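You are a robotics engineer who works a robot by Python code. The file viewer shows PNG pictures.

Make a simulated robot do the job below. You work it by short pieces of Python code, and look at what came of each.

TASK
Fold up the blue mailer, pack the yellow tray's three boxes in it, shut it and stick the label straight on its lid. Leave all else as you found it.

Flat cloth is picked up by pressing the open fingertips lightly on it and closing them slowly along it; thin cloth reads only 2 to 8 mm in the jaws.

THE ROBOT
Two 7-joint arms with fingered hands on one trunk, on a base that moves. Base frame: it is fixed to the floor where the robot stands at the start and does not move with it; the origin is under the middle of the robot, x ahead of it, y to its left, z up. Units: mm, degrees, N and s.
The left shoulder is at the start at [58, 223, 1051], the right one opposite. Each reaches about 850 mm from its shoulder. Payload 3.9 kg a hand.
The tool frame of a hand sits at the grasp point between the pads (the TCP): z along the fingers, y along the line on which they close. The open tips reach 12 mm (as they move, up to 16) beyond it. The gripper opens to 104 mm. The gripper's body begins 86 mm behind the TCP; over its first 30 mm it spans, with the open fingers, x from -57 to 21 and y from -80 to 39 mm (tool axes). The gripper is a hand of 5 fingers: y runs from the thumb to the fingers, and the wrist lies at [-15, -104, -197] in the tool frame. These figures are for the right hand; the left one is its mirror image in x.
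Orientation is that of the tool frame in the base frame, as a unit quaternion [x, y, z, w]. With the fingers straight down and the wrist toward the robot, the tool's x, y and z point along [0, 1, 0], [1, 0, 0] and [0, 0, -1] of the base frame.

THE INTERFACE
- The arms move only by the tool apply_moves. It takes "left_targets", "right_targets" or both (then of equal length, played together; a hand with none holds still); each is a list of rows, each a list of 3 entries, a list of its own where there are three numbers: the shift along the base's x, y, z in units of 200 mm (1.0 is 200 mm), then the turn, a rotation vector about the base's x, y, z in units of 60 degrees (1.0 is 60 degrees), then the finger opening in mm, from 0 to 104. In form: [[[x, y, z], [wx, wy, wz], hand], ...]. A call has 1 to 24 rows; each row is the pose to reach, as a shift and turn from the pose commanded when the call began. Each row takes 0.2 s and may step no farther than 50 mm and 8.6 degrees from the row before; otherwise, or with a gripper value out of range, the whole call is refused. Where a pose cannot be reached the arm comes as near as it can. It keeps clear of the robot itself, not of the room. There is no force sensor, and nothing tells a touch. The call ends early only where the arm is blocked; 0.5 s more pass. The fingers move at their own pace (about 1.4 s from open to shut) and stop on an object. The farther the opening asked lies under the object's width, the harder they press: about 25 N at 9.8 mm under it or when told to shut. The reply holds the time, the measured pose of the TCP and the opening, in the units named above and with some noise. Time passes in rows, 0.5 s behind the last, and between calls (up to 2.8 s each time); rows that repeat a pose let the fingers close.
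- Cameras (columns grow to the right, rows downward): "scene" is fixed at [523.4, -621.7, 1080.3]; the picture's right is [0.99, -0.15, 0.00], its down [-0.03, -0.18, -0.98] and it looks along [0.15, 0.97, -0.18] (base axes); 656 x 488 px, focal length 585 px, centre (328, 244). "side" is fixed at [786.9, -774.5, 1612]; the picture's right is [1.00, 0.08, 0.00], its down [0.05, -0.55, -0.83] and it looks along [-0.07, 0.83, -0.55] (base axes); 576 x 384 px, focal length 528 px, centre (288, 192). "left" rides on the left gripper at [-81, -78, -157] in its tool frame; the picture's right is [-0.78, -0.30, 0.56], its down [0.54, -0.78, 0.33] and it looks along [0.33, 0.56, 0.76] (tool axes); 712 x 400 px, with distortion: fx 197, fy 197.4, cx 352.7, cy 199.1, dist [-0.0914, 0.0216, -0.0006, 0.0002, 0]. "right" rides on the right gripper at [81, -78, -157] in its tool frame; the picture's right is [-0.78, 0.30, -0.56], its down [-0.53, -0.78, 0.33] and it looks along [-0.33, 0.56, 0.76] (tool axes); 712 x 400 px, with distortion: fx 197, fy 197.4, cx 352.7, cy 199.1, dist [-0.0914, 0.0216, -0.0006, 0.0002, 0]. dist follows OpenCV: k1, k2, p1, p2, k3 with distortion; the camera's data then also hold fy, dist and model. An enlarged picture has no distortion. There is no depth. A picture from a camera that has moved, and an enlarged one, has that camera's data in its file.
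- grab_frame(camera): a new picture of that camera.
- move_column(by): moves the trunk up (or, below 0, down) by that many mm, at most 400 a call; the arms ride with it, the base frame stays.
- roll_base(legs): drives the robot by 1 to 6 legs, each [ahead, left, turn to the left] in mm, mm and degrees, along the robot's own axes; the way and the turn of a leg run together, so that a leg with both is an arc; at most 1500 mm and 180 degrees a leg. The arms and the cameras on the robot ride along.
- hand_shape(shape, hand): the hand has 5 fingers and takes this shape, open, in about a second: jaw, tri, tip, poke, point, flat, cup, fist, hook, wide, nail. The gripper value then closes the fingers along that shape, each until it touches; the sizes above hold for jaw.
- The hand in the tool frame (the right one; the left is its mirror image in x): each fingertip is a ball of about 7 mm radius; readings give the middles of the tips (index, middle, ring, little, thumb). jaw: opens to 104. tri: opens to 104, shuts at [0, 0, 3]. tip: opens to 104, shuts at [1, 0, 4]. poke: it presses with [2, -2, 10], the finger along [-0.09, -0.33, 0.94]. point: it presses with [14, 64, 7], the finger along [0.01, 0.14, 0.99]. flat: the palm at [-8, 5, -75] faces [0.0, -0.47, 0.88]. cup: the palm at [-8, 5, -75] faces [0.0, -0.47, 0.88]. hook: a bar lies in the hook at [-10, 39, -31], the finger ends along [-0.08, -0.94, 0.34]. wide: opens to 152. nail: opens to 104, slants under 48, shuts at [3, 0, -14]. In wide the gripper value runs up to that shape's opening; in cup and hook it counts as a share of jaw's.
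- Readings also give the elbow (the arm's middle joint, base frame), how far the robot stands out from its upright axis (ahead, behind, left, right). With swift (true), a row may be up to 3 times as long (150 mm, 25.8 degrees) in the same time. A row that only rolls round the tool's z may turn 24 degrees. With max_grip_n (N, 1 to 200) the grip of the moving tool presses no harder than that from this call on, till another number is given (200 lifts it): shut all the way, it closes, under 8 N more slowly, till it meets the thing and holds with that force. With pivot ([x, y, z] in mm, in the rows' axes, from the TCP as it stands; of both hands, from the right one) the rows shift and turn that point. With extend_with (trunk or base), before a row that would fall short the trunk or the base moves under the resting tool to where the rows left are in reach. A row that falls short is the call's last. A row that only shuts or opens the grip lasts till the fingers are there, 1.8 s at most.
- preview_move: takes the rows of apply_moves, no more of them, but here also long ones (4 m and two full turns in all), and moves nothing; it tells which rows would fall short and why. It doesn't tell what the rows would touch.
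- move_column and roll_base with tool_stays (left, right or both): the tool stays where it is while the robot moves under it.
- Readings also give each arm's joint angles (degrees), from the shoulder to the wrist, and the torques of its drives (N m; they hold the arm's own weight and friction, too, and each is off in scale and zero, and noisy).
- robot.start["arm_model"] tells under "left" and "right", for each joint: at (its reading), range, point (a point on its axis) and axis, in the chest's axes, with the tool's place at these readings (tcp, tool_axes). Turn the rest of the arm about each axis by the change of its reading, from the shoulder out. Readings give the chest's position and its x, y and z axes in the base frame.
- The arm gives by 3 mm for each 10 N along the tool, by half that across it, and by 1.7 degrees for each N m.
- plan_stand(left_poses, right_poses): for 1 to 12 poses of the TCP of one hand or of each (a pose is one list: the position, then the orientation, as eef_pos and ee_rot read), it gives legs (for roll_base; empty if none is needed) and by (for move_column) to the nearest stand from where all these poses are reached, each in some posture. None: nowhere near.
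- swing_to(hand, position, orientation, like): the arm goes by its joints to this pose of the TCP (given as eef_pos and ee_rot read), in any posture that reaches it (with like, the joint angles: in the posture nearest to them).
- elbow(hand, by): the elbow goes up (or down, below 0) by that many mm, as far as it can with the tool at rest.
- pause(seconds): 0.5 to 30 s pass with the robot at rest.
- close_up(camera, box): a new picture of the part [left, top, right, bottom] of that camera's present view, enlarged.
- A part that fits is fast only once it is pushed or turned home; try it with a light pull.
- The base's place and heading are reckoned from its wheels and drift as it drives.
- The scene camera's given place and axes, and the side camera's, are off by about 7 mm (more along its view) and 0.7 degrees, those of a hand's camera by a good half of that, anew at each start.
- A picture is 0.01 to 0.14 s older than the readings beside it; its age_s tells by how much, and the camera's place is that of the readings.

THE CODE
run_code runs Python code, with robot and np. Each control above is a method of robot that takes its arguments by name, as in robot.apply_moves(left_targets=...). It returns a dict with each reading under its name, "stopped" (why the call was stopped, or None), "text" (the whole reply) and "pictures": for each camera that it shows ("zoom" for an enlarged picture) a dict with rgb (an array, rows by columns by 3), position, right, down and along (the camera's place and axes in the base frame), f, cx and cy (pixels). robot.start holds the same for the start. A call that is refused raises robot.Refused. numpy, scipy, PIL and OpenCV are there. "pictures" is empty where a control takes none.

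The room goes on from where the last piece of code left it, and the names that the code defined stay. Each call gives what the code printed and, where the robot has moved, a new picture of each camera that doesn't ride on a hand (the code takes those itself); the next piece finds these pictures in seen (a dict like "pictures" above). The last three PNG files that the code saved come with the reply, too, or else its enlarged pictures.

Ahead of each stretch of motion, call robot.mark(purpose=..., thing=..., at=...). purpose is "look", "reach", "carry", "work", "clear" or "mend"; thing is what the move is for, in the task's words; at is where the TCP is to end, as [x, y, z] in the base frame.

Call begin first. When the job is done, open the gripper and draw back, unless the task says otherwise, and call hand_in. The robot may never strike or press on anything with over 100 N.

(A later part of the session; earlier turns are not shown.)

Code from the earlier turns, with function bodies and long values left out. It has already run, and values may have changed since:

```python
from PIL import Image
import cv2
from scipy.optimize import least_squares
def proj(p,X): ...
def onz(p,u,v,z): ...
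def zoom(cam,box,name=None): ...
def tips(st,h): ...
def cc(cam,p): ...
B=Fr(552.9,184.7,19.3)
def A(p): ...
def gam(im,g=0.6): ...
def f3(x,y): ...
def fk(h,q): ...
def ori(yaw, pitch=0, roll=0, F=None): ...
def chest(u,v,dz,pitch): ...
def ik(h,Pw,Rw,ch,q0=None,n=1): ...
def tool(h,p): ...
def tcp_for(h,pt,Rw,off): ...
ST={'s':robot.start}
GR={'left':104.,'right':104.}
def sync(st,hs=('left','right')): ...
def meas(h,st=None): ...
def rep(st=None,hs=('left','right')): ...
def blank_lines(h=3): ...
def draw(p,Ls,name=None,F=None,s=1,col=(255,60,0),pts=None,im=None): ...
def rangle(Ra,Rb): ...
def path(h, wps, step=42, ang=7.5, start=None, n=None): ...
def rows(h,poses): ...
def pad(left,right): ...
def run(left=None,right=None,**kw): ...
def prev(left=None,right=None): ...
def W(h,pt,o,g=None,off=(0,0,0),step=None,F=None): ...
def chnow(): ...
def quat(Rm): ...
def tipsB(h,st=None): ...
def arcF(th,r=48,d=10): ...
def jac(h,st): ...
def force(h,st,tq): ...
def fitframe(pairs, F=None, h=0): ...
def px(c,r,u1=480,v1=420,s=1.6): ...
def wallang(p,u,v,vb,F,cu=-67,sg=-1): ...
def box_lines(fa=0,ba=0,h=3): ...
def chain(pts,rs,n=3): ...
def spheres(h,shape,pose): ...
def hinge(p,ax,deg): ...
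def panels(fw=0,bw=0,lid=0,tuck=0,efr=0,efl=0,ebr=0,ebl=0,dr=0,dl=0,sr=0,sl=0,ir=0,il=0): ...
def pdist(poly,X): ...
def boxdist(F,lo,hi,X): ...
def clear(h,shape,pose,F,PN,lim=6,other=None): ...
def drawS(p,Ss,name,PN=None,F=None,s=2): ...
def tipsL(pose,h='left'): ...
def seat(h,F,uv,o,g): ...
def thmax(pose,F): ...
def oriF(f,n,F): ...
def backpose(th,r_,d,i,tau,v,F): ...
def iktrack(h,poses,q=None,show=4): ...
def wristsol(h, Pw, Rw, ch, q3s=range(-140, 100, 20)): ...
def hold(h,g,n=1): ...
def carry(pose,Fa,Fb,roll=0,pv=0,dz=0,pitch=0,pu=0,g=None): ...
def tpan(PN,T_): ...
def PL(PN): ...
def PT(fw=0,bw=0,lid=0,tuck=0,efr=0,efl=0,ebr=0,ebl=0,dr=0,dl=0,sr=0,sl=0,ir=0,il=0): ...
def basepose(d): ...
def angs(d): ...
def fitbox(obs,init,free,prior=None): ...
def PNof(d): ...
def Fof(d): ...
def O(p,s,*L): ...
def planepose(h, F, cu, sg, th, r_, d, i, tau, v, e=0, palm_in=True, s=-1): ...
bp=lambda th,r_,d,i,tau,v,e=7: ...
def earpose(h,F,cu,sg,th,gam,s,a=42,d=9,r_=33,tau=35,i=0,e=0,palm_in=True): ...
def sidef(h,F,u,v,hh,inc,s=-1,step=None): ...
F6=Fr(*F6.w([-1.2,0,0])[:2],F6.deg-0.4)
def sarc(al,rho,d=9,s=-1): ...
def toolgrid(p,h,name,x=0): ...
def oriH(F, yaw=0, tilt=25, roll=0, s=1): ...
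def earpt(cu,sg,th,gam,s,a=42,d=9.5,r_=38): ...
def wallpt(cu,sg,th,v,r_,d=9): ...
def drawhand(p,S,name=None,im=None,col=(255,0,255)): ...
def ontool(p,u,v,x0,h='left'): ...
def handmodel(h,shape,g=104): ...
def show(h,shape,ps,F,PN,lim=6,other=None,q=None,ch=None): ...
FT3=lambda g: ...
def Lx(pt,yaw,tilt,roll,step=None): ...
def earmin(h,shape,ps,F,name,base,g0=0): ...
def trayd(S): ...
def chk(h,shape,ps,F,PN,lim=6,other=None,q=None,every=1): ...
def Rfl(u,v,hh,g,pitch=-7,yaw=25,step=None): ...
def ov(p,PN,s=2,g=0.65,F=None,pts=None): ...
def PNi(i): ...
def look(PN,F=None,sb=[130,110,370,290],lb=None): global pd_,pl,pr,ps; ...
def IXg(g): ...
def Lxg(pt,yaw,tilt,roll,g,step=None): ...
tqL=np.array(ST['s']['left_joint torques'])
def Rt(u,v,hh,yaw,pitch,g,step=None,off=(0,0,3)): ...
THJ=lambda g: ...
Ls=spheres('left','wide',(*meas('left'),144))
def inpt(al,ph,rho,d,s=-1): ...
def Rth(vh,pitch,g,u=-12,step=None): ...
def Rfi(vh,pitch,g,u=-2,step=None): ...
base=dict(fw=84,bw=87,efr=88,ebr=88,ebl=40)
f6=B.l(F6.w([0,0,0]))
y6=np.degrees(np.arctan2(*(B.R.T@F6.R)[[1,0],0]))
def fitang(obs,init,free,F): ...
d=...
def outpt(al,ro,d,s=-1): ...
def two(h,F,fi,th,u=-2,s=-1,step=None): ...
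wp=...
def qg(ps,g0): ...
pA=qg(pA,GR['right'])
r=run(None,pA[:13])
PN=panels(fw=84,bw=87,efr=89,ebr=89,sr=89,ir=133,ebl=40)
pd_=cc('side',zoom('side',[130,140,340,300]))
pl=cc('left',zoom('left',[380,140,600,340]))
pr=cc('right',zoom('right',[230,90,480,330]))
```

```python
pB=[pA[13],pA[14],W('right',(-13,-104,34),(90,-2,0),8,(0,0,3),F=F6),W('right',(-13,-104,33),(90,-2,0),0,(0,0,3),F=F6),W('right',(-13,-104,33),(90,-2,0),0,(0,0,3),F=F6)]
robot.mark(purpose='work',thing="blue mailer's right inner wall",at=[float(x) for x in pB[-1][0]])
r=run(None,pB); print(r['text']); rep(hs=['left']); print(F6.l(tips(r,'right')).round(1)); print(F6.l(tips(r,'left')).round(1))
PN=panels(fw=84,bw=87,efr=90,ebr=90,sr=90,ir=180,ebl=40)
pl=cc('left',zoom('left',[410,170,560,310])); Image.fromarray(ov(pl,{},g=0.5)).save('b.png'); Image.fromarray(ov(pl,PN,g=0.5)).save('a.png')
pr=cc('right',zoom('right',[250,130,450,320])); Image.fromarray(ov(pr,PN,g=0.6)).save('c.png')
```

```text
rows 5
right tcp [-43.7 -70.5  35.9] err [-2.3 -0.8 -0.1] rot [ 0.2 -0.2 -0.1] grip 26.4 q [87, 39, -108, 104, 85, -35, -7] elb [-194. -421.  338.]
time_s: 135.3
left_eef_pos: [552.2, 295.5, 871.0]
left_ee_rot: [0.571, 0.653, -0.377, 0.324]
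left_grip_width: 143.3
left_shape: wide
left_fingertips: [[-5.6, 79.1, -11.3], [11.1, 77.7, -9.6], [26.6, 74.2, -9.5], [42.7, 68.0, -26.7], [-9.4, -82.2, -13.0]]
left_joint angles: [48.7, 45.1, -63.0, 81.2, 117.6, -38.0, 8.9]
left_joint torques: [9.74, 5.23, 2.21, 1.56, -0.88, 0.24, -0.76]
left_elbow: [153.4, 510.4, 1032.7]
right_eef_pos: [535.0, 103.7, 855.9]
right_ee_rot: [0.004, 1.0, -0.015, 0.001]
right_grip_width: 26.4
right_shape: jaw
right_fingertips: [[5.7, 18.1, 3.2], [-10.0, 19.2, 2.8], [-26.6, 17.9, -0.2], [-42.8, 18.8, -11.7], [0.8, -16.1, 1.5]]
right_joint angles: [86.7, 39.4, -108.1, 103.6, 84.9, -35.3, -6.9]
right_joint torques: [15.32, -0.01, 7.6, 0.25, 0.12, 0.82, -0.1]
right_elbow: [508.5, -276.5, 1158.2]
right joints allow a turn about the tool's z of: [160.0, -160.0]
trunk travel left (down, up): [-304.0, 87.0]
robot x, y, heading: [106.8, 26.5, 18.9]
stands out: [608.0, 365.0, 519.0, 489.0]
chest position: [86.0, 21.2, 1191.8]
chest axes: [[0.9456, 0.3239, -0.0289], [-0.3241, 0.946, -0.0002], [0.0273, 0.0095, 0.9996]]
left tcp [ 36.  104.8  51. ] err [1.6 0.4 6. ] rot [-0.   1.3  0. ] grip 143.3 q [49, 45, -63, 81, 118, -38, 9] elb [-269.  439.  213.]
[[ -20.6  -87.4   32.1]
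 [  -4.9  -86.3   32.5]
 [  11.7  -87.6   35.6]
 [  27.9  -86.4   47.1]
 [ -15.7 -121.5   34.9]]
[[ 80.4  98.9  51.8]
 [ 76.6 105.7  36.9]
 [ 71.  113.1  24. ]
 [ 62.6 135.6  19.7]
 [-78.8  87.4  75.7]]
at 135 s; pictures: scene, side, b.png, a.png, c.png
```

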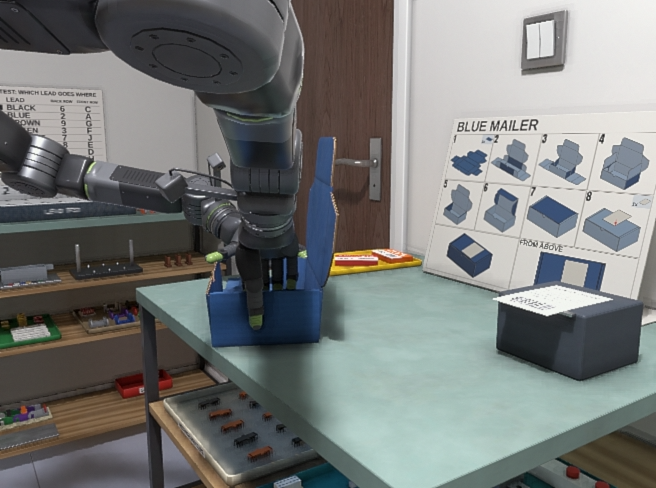

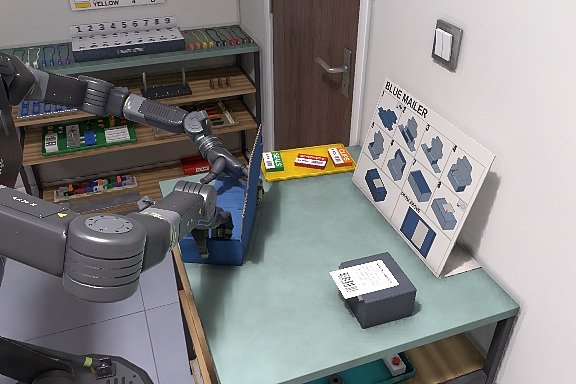

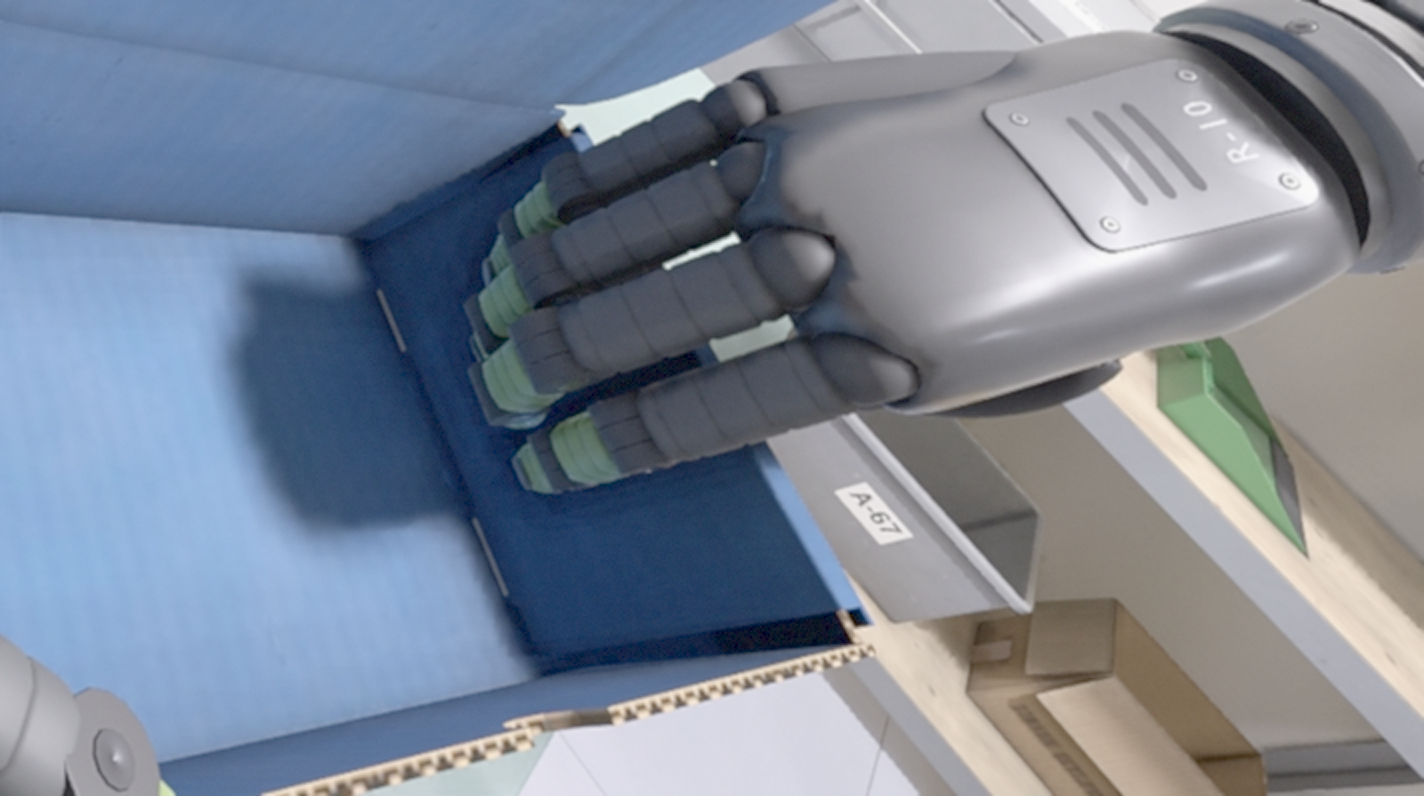

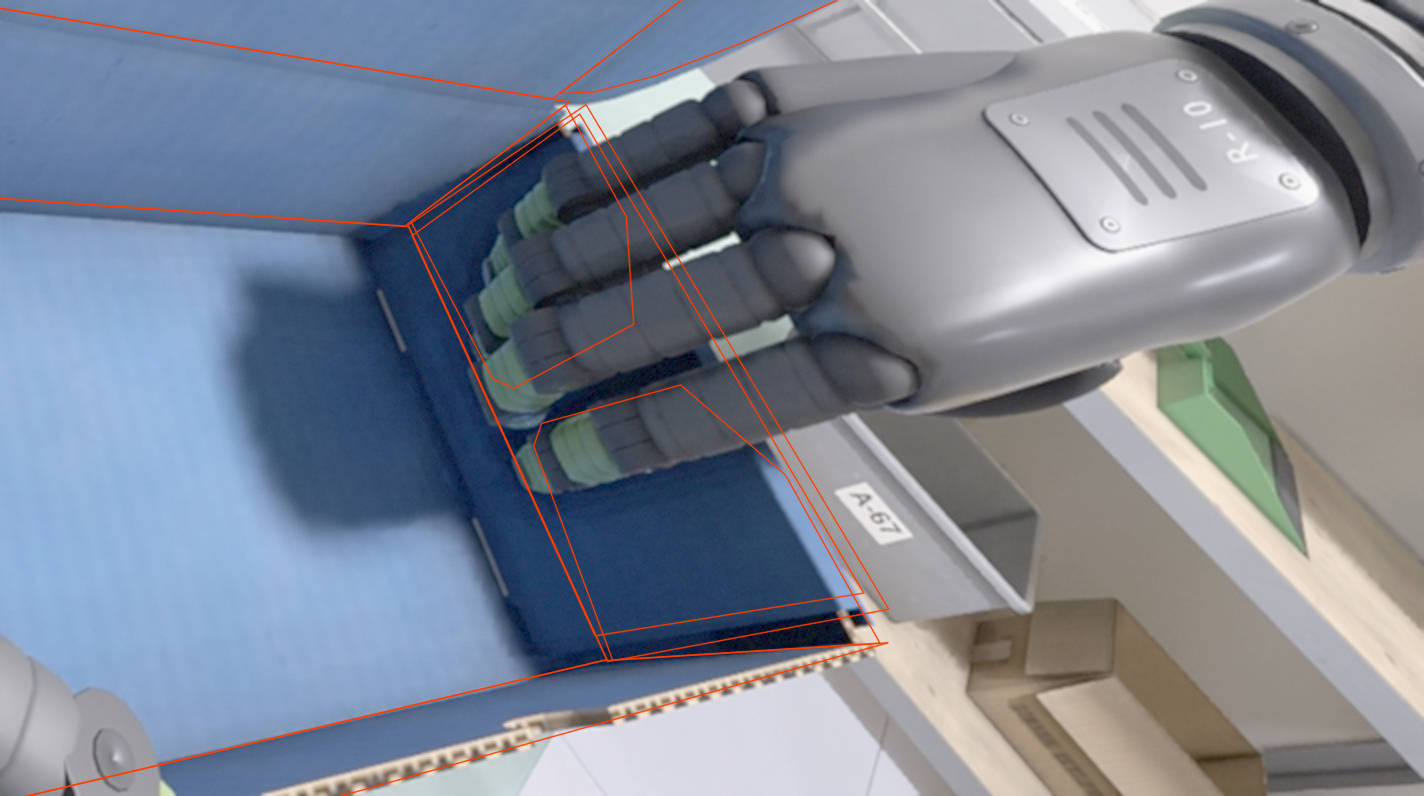

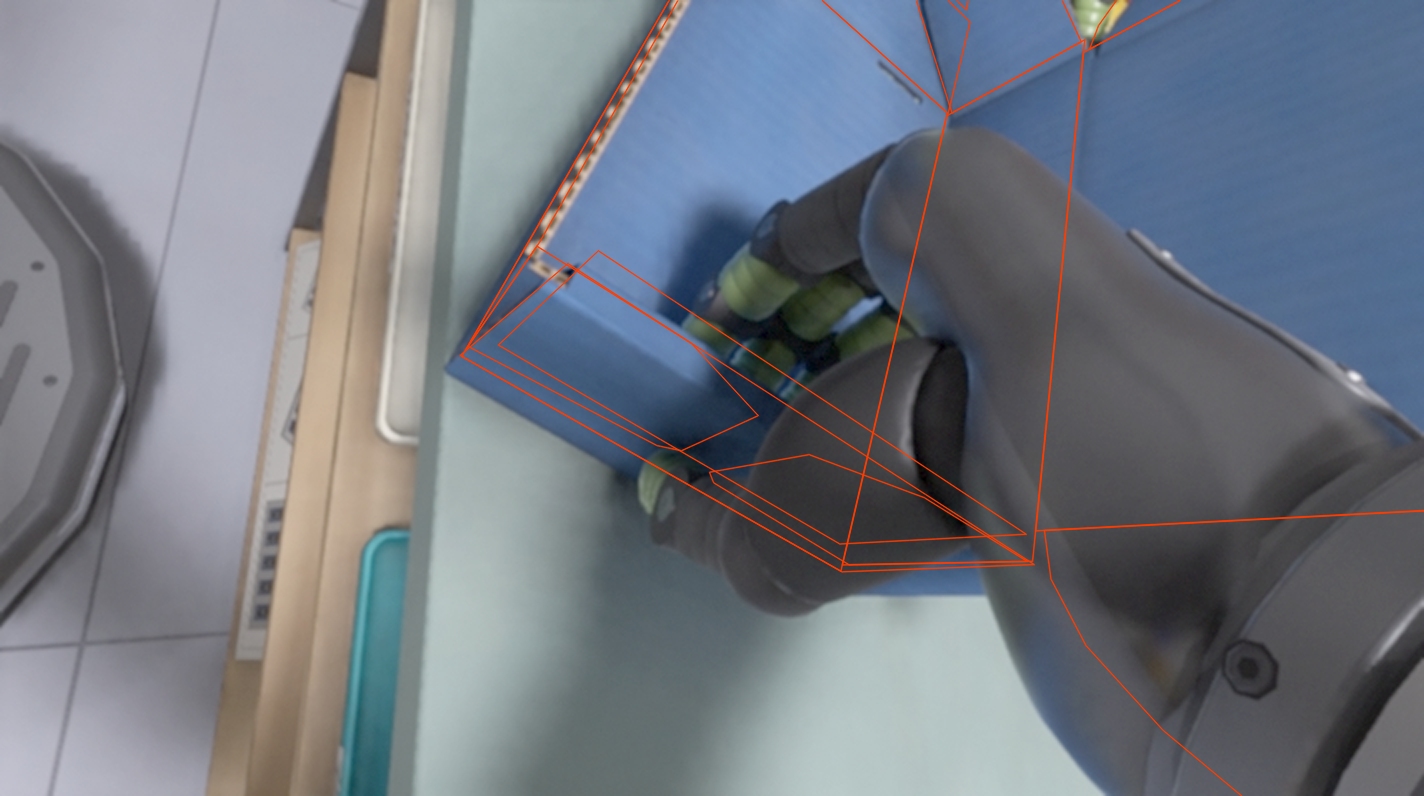

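```python
for uv in((475,522),(507,595),(380,292),(405,350),(530,668),(355,240)):
    print(uv,F6.l(onz(pl,uv[0]/2,uv[1]/2,820+3.5)).round(1))
# left slots and floor edges for reference
plw=cc('left',zoom('left',[370,150,560,330])); Image.fromarray(ov(plw,PN,g=0.5)).save('a.png')
pd_=cc('side',zoom('side',[165,205,275,280])); Image.fromarray(ov(pd_,PN,g=0.7)).save('b.png')
ps=cc('scene',zoom('scene',[190,260,345,365])); Image.fromarray(ov(ps,PN,g=0.6)).save('c.png')
```

```text
(475, 522) [-28.9 -76.9   3.5]
(507, 595) [-47.8 -77.3   3.5]
(380, 292) [ 40.7 -78.1   3.5]
(405, 350) [ 21.6 -78.2   3.5]
(530, 668) [-65.1 -74.4   3.5]
(355, 240) [ 58.9 -76.8   3.5]
at 135 s; pictures: a.png, b.png, c.png
```

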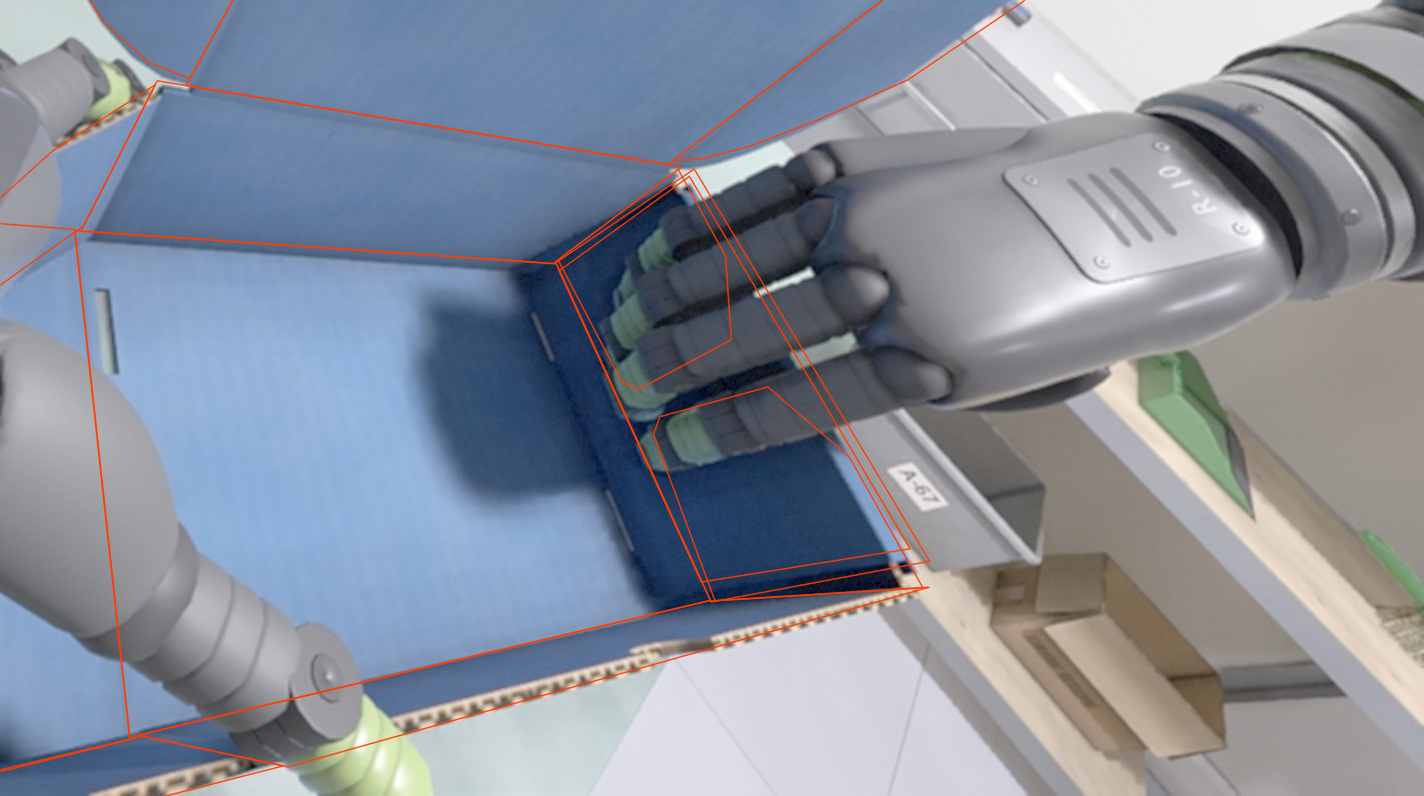

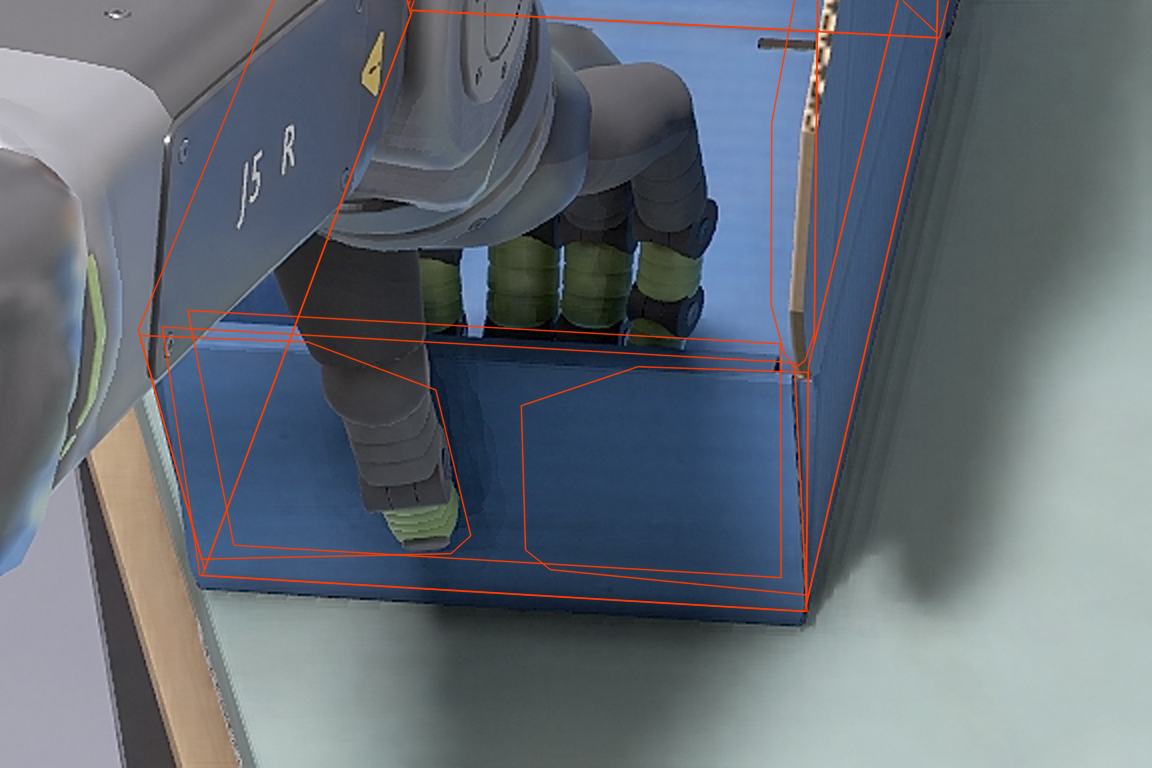

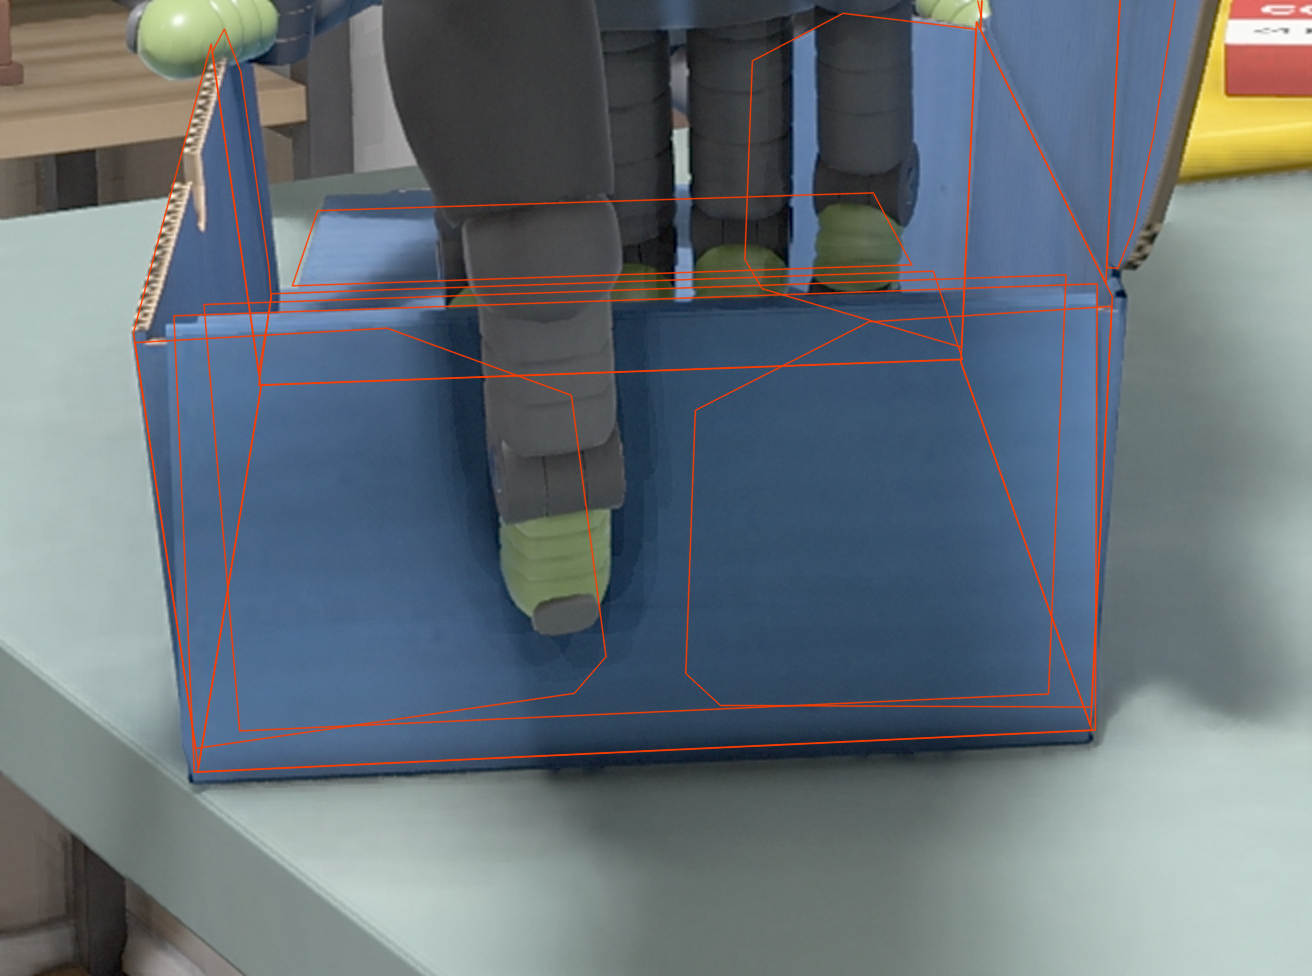

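```python
plw=cc('left',robot.grab_frame(camera='left')['pictures']['left'])
c=proj(plw,F6.w([-45,-85,15])); print(c)
p1=cc('left',zoom('left',[int(c[0])-45,int(c[1])-28,int(c[0])+55,int(c[1])+28])); im=A(p1).astype(float); im=np.clip(im*1.9,0,255).astype(np.uint8)
Image.fromarray(cv2.resize(gam(im,0.6),None,fx=2,fy=2,interpolation=cv2.INTER_CUBIC)).save('a.png')
prw=cc('right',robot.grab_frame(camera='right')['pictures']['right']); c=proj(prw,F6.w([-55,-104,68])); print(c)
p2=cc('right',zoom('right',[int(c[0])-35,int(c[1])-22,int(c[0])+45,int(c[1])+23])); Image.fromarray(ov(p2,{},g=0.6)).save('b.png')
psw=cc('scene',robot.grab_frame(camera='scene')['pictures']['scene']); c=proj(psw,F6.w([-60,-104,62]))
p3=cc('scene',zoom('scene',[int(c[0])-25,int(c[1])-25,int(c[0])+45,int(c[1])+27])); Image.fromarray(ov(p3,PN,g=0.6)).save('c.png')
```

```text
[461.4 275. ]
[327.3 200.5]
at 135 s; pictures: a.png, b.png, c.png
```

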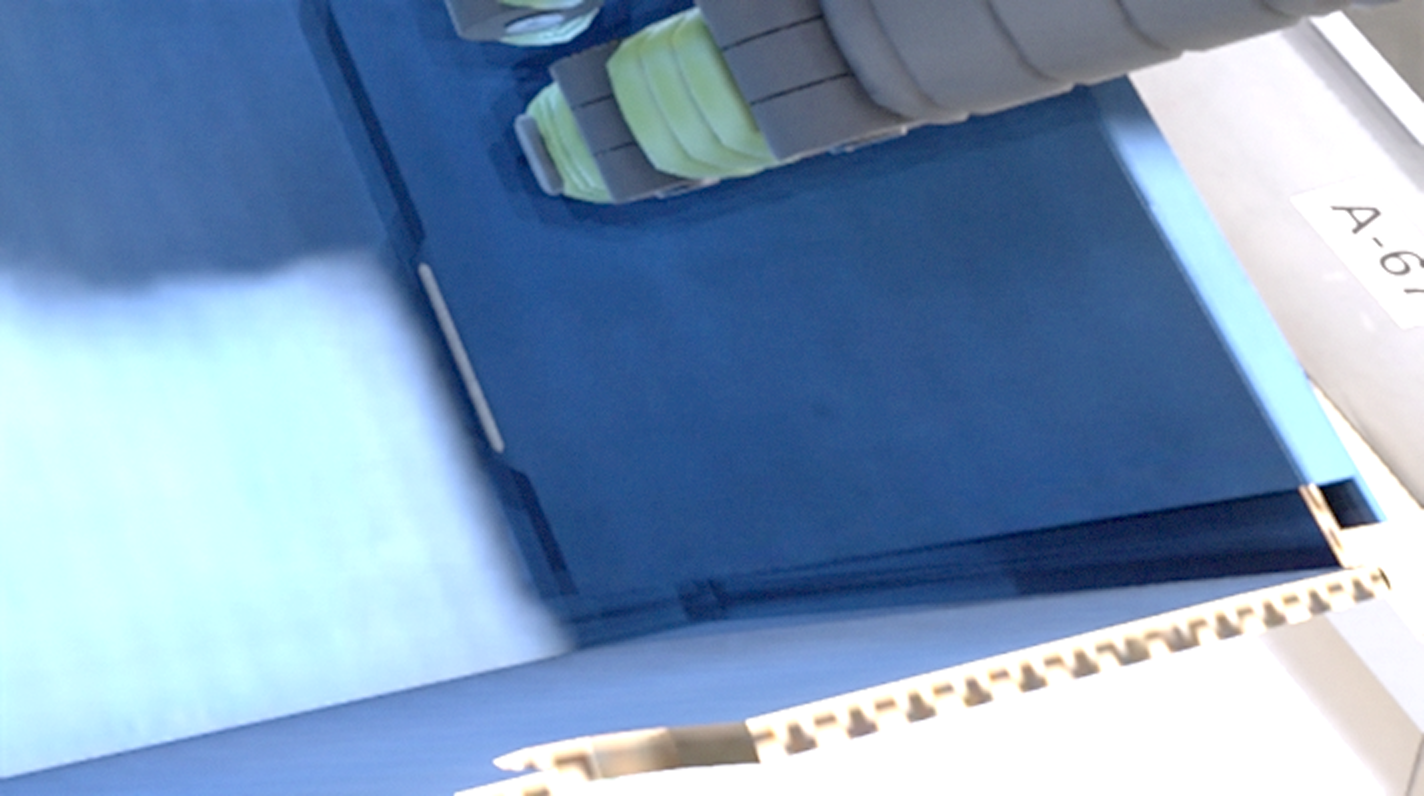

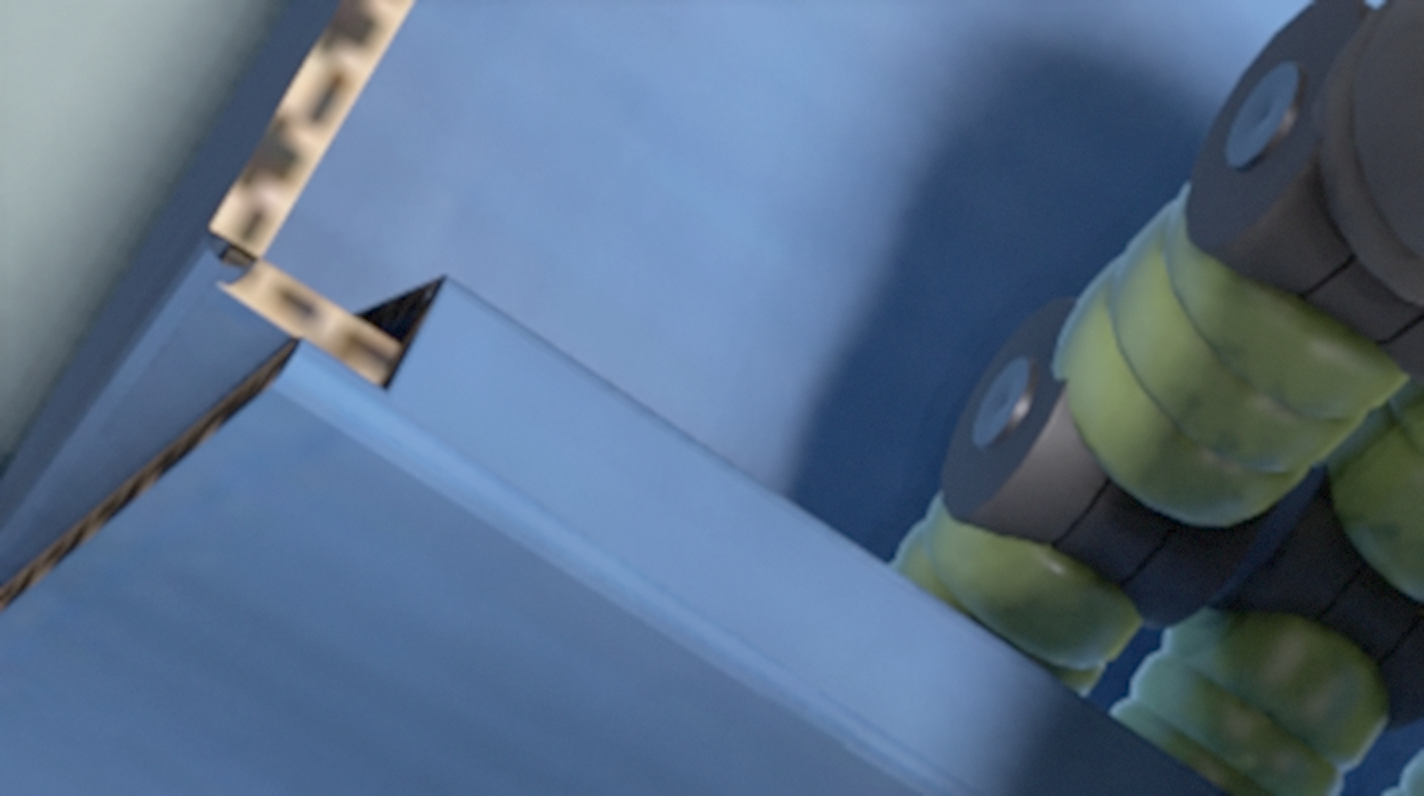

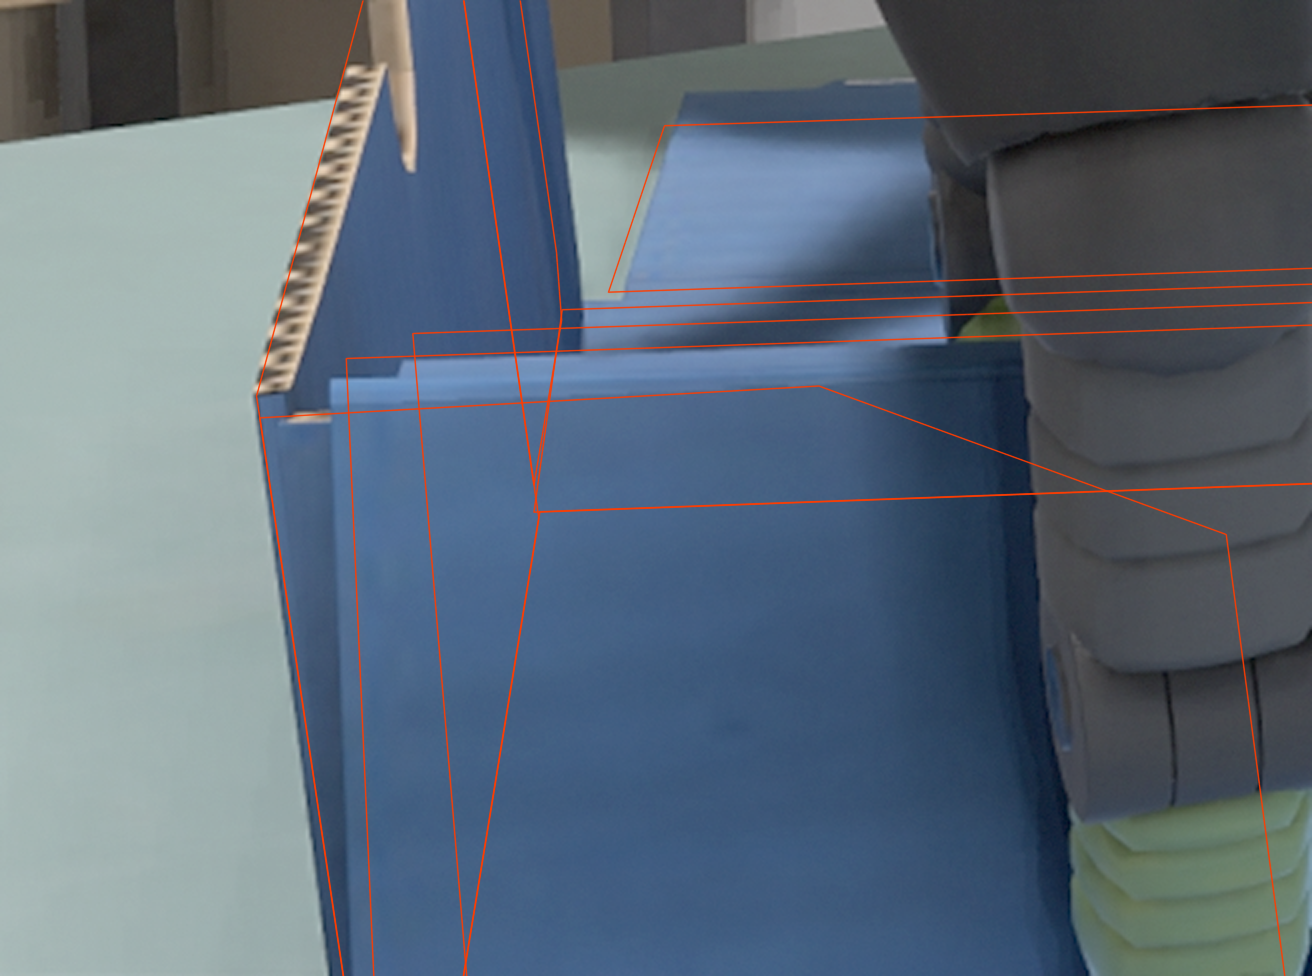

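```python
tqR=np.array(ST['s']['right_joint torques'])
pB=[W('right',(-13,-104.5,hh),(90,pt,0),0,(0,0,3),F=F6) for pt,hh in((3,33.3),(8,33.7),(12,34))]
robot.mark(purpose='work',thing="blue mailer's right inner wall",at=[float(x) for x in pB[-1][0]])
r=run(None,pB); rep(hs=['left']); print(F6.l(tips(r,'right')).round(1)); print(F6.l(tips(r,'left')).round(1)); print(force('right',r,tqR))
def tablook():
    global pl
    pl=cc('left',zoom('left',[410,170,560,310])); im=np.clip(A(pl).astype(float)*1.5,0,255).astype(np.uint8)
    Image.fromarray(cv2.resize(gam(im,0.6),None,fx=2,fy=2,interpolation=cv2.INTER_CUBIC)).save('a.png')
    ps=cc('scene',zoom('scene',[190,260,345,365])); Image.fromarray(ov(ps,PN,g=0.6)).save('c.png')
tablook()
```

```text
rows 3
right tcp [-43.  -71.7  35.6] err [-1.2 -0.8 -1.3] rot [-0.4 -0.2 -0.1] grip 17.7 q [80, 47, -104, 106, 91, -23, -21] elb [-225. -453.  317.]
left tcp [ 35.9 104.8  51. ] err [1.5 0.5 6. ] rot [-0.   1.3  0. ] grip 143.3 q [49, 45, -63, 81, 118, -38, 9] elb [-266.  438.  210.]
[[ -19.5  -91.9   35.4]
 [  -2.6  -91.3   35.2]
 [  13.5  -91.5   38.8]
 [  29.   -94.    50.4]
 [ -14.8 -118.9   31.3]]
[[ 80.3  98.9  51.8]
 [ 76.5 105.7  36.9]
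 [ 70.9 113.1  24. ]
 [ 62.5 135.6  19.7]
 [-78.9  87.4  75.7]]
[-0.5 -3.9  0.3]
at 137 s; pictures: scene, side, a.png, c.png
```

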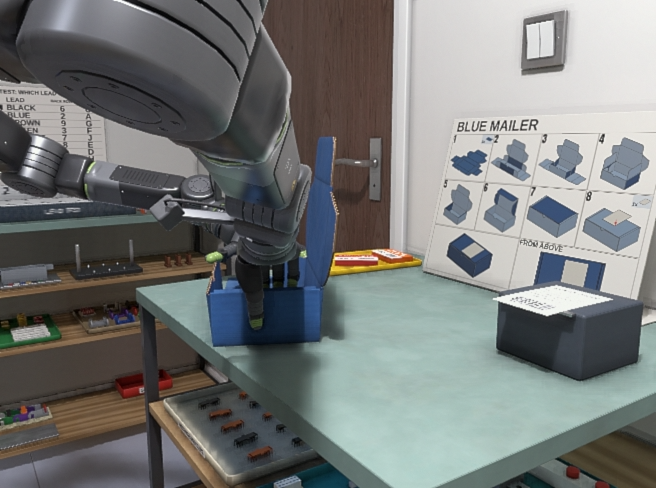

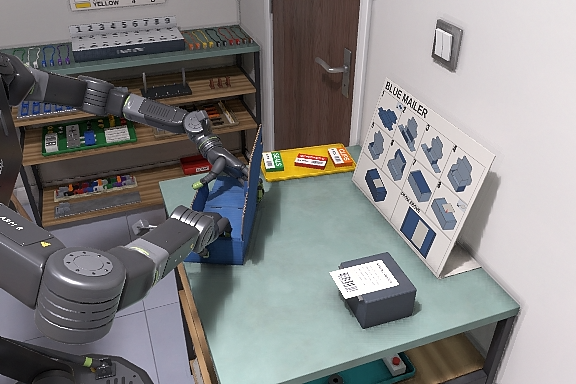

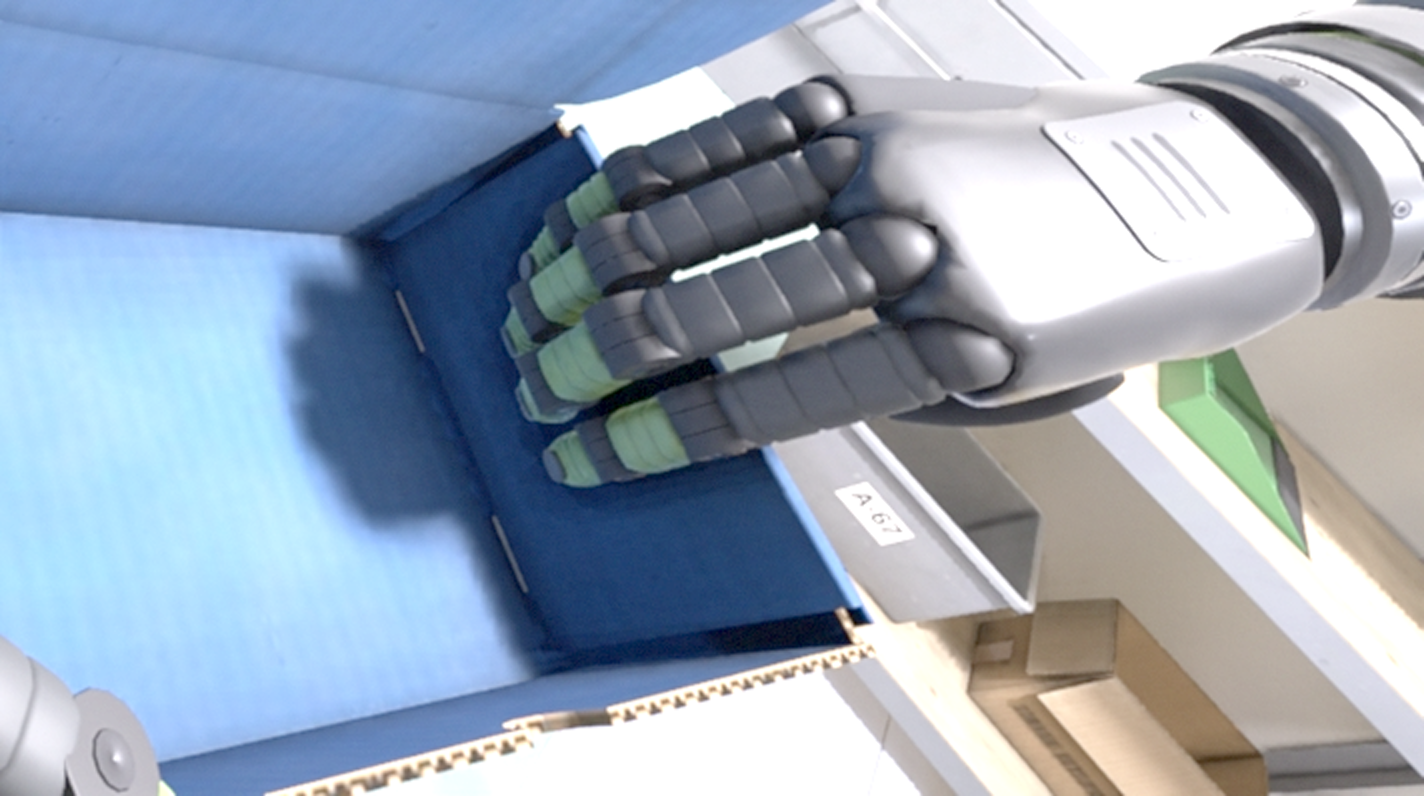

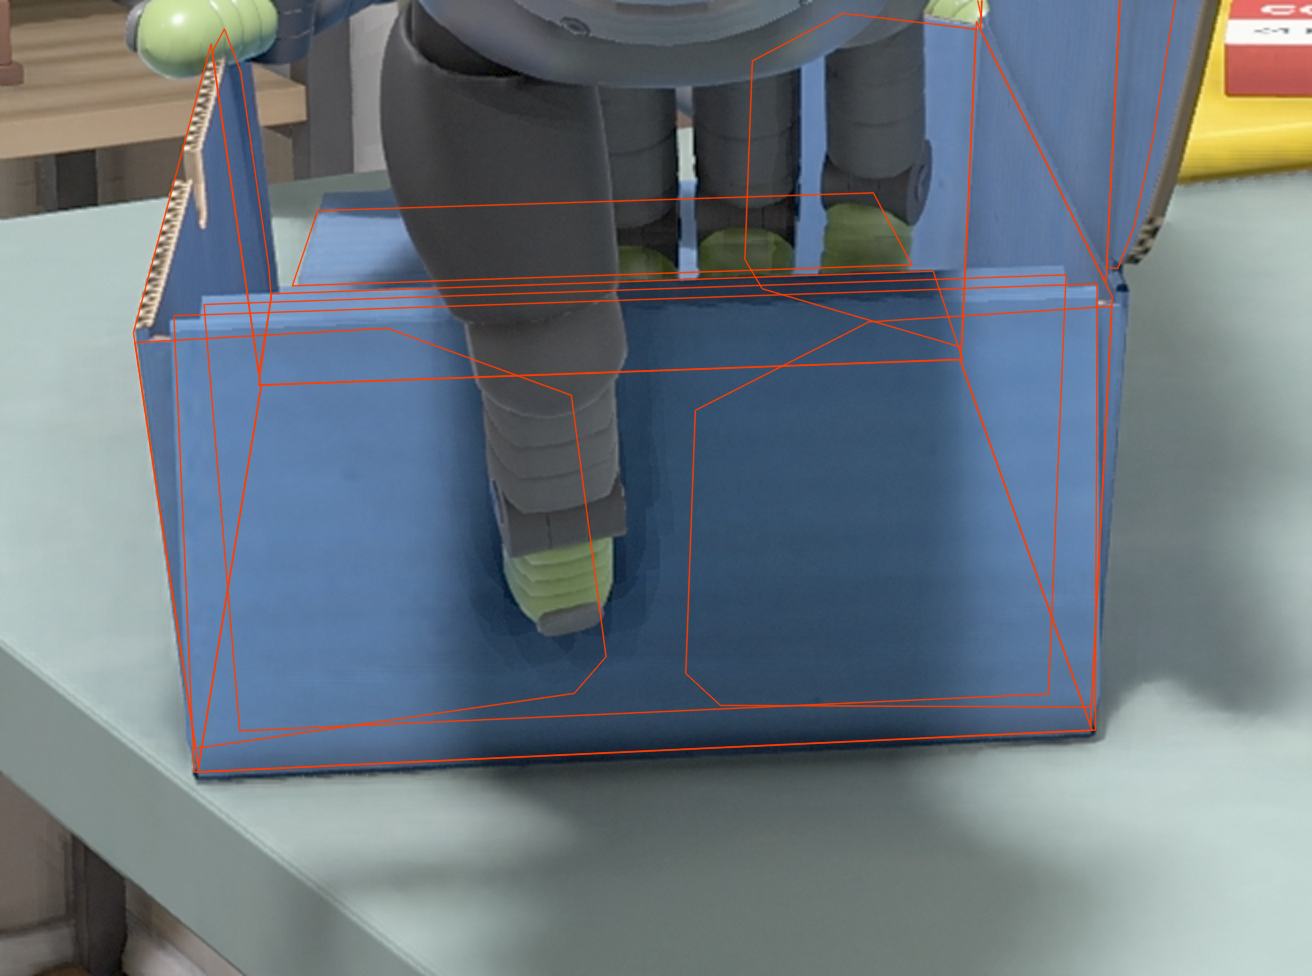

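```python
pB=[W('right',(-13,-105,hh),(90,pt,0),0,(0,0,3),F=F6) for pt,hh in((17,33.3),(22,33),(25,33))]
r=run(None,pB); rep(hs=['left']); print(F6.l(tips(r,'right')).round(1)); print(F6.l(tips(r,'left')).round(1)); print(force('right',r,tqR))
tablook()
```

```text
rows 3
right tcp [-42.  -74.3  35.2] err [ 0.1 -2.3 -0.5] rot [-0.7  0.3  0.6] grip 12.3 q [62, 52, -89, 104, 114, -20, -53] elb [-271. -469.  265.]
left tcp [ 35.7 104.   50. ] err [ 1.4 -0.3  5. ] rot [ 0.1  1.3 -0. ] grip 143.4 q [49, 45, -63, 81, 118, -38, 8] elb [-266.  438.  210.]
[[ -18.3  -98.5   37.5]
 [  -1.7  -98.1   38. ]
 [  15.2  -96.8   40.7]
 [  30.6  -98.4   52.9]
 [ -12.2 -116.8   31. ]]
[[ 80.4  98.   50.7]
 [ 76.6 104.8  35.8]
 [ 71.  112.3  22.9]
 [ 62.6 134.8  18.7]
 [-78.8  86.6  74.8]]
[ 1.3 -2.1 -0.8]
at 138 s; pictures: scene, side, a.png, c.png
```

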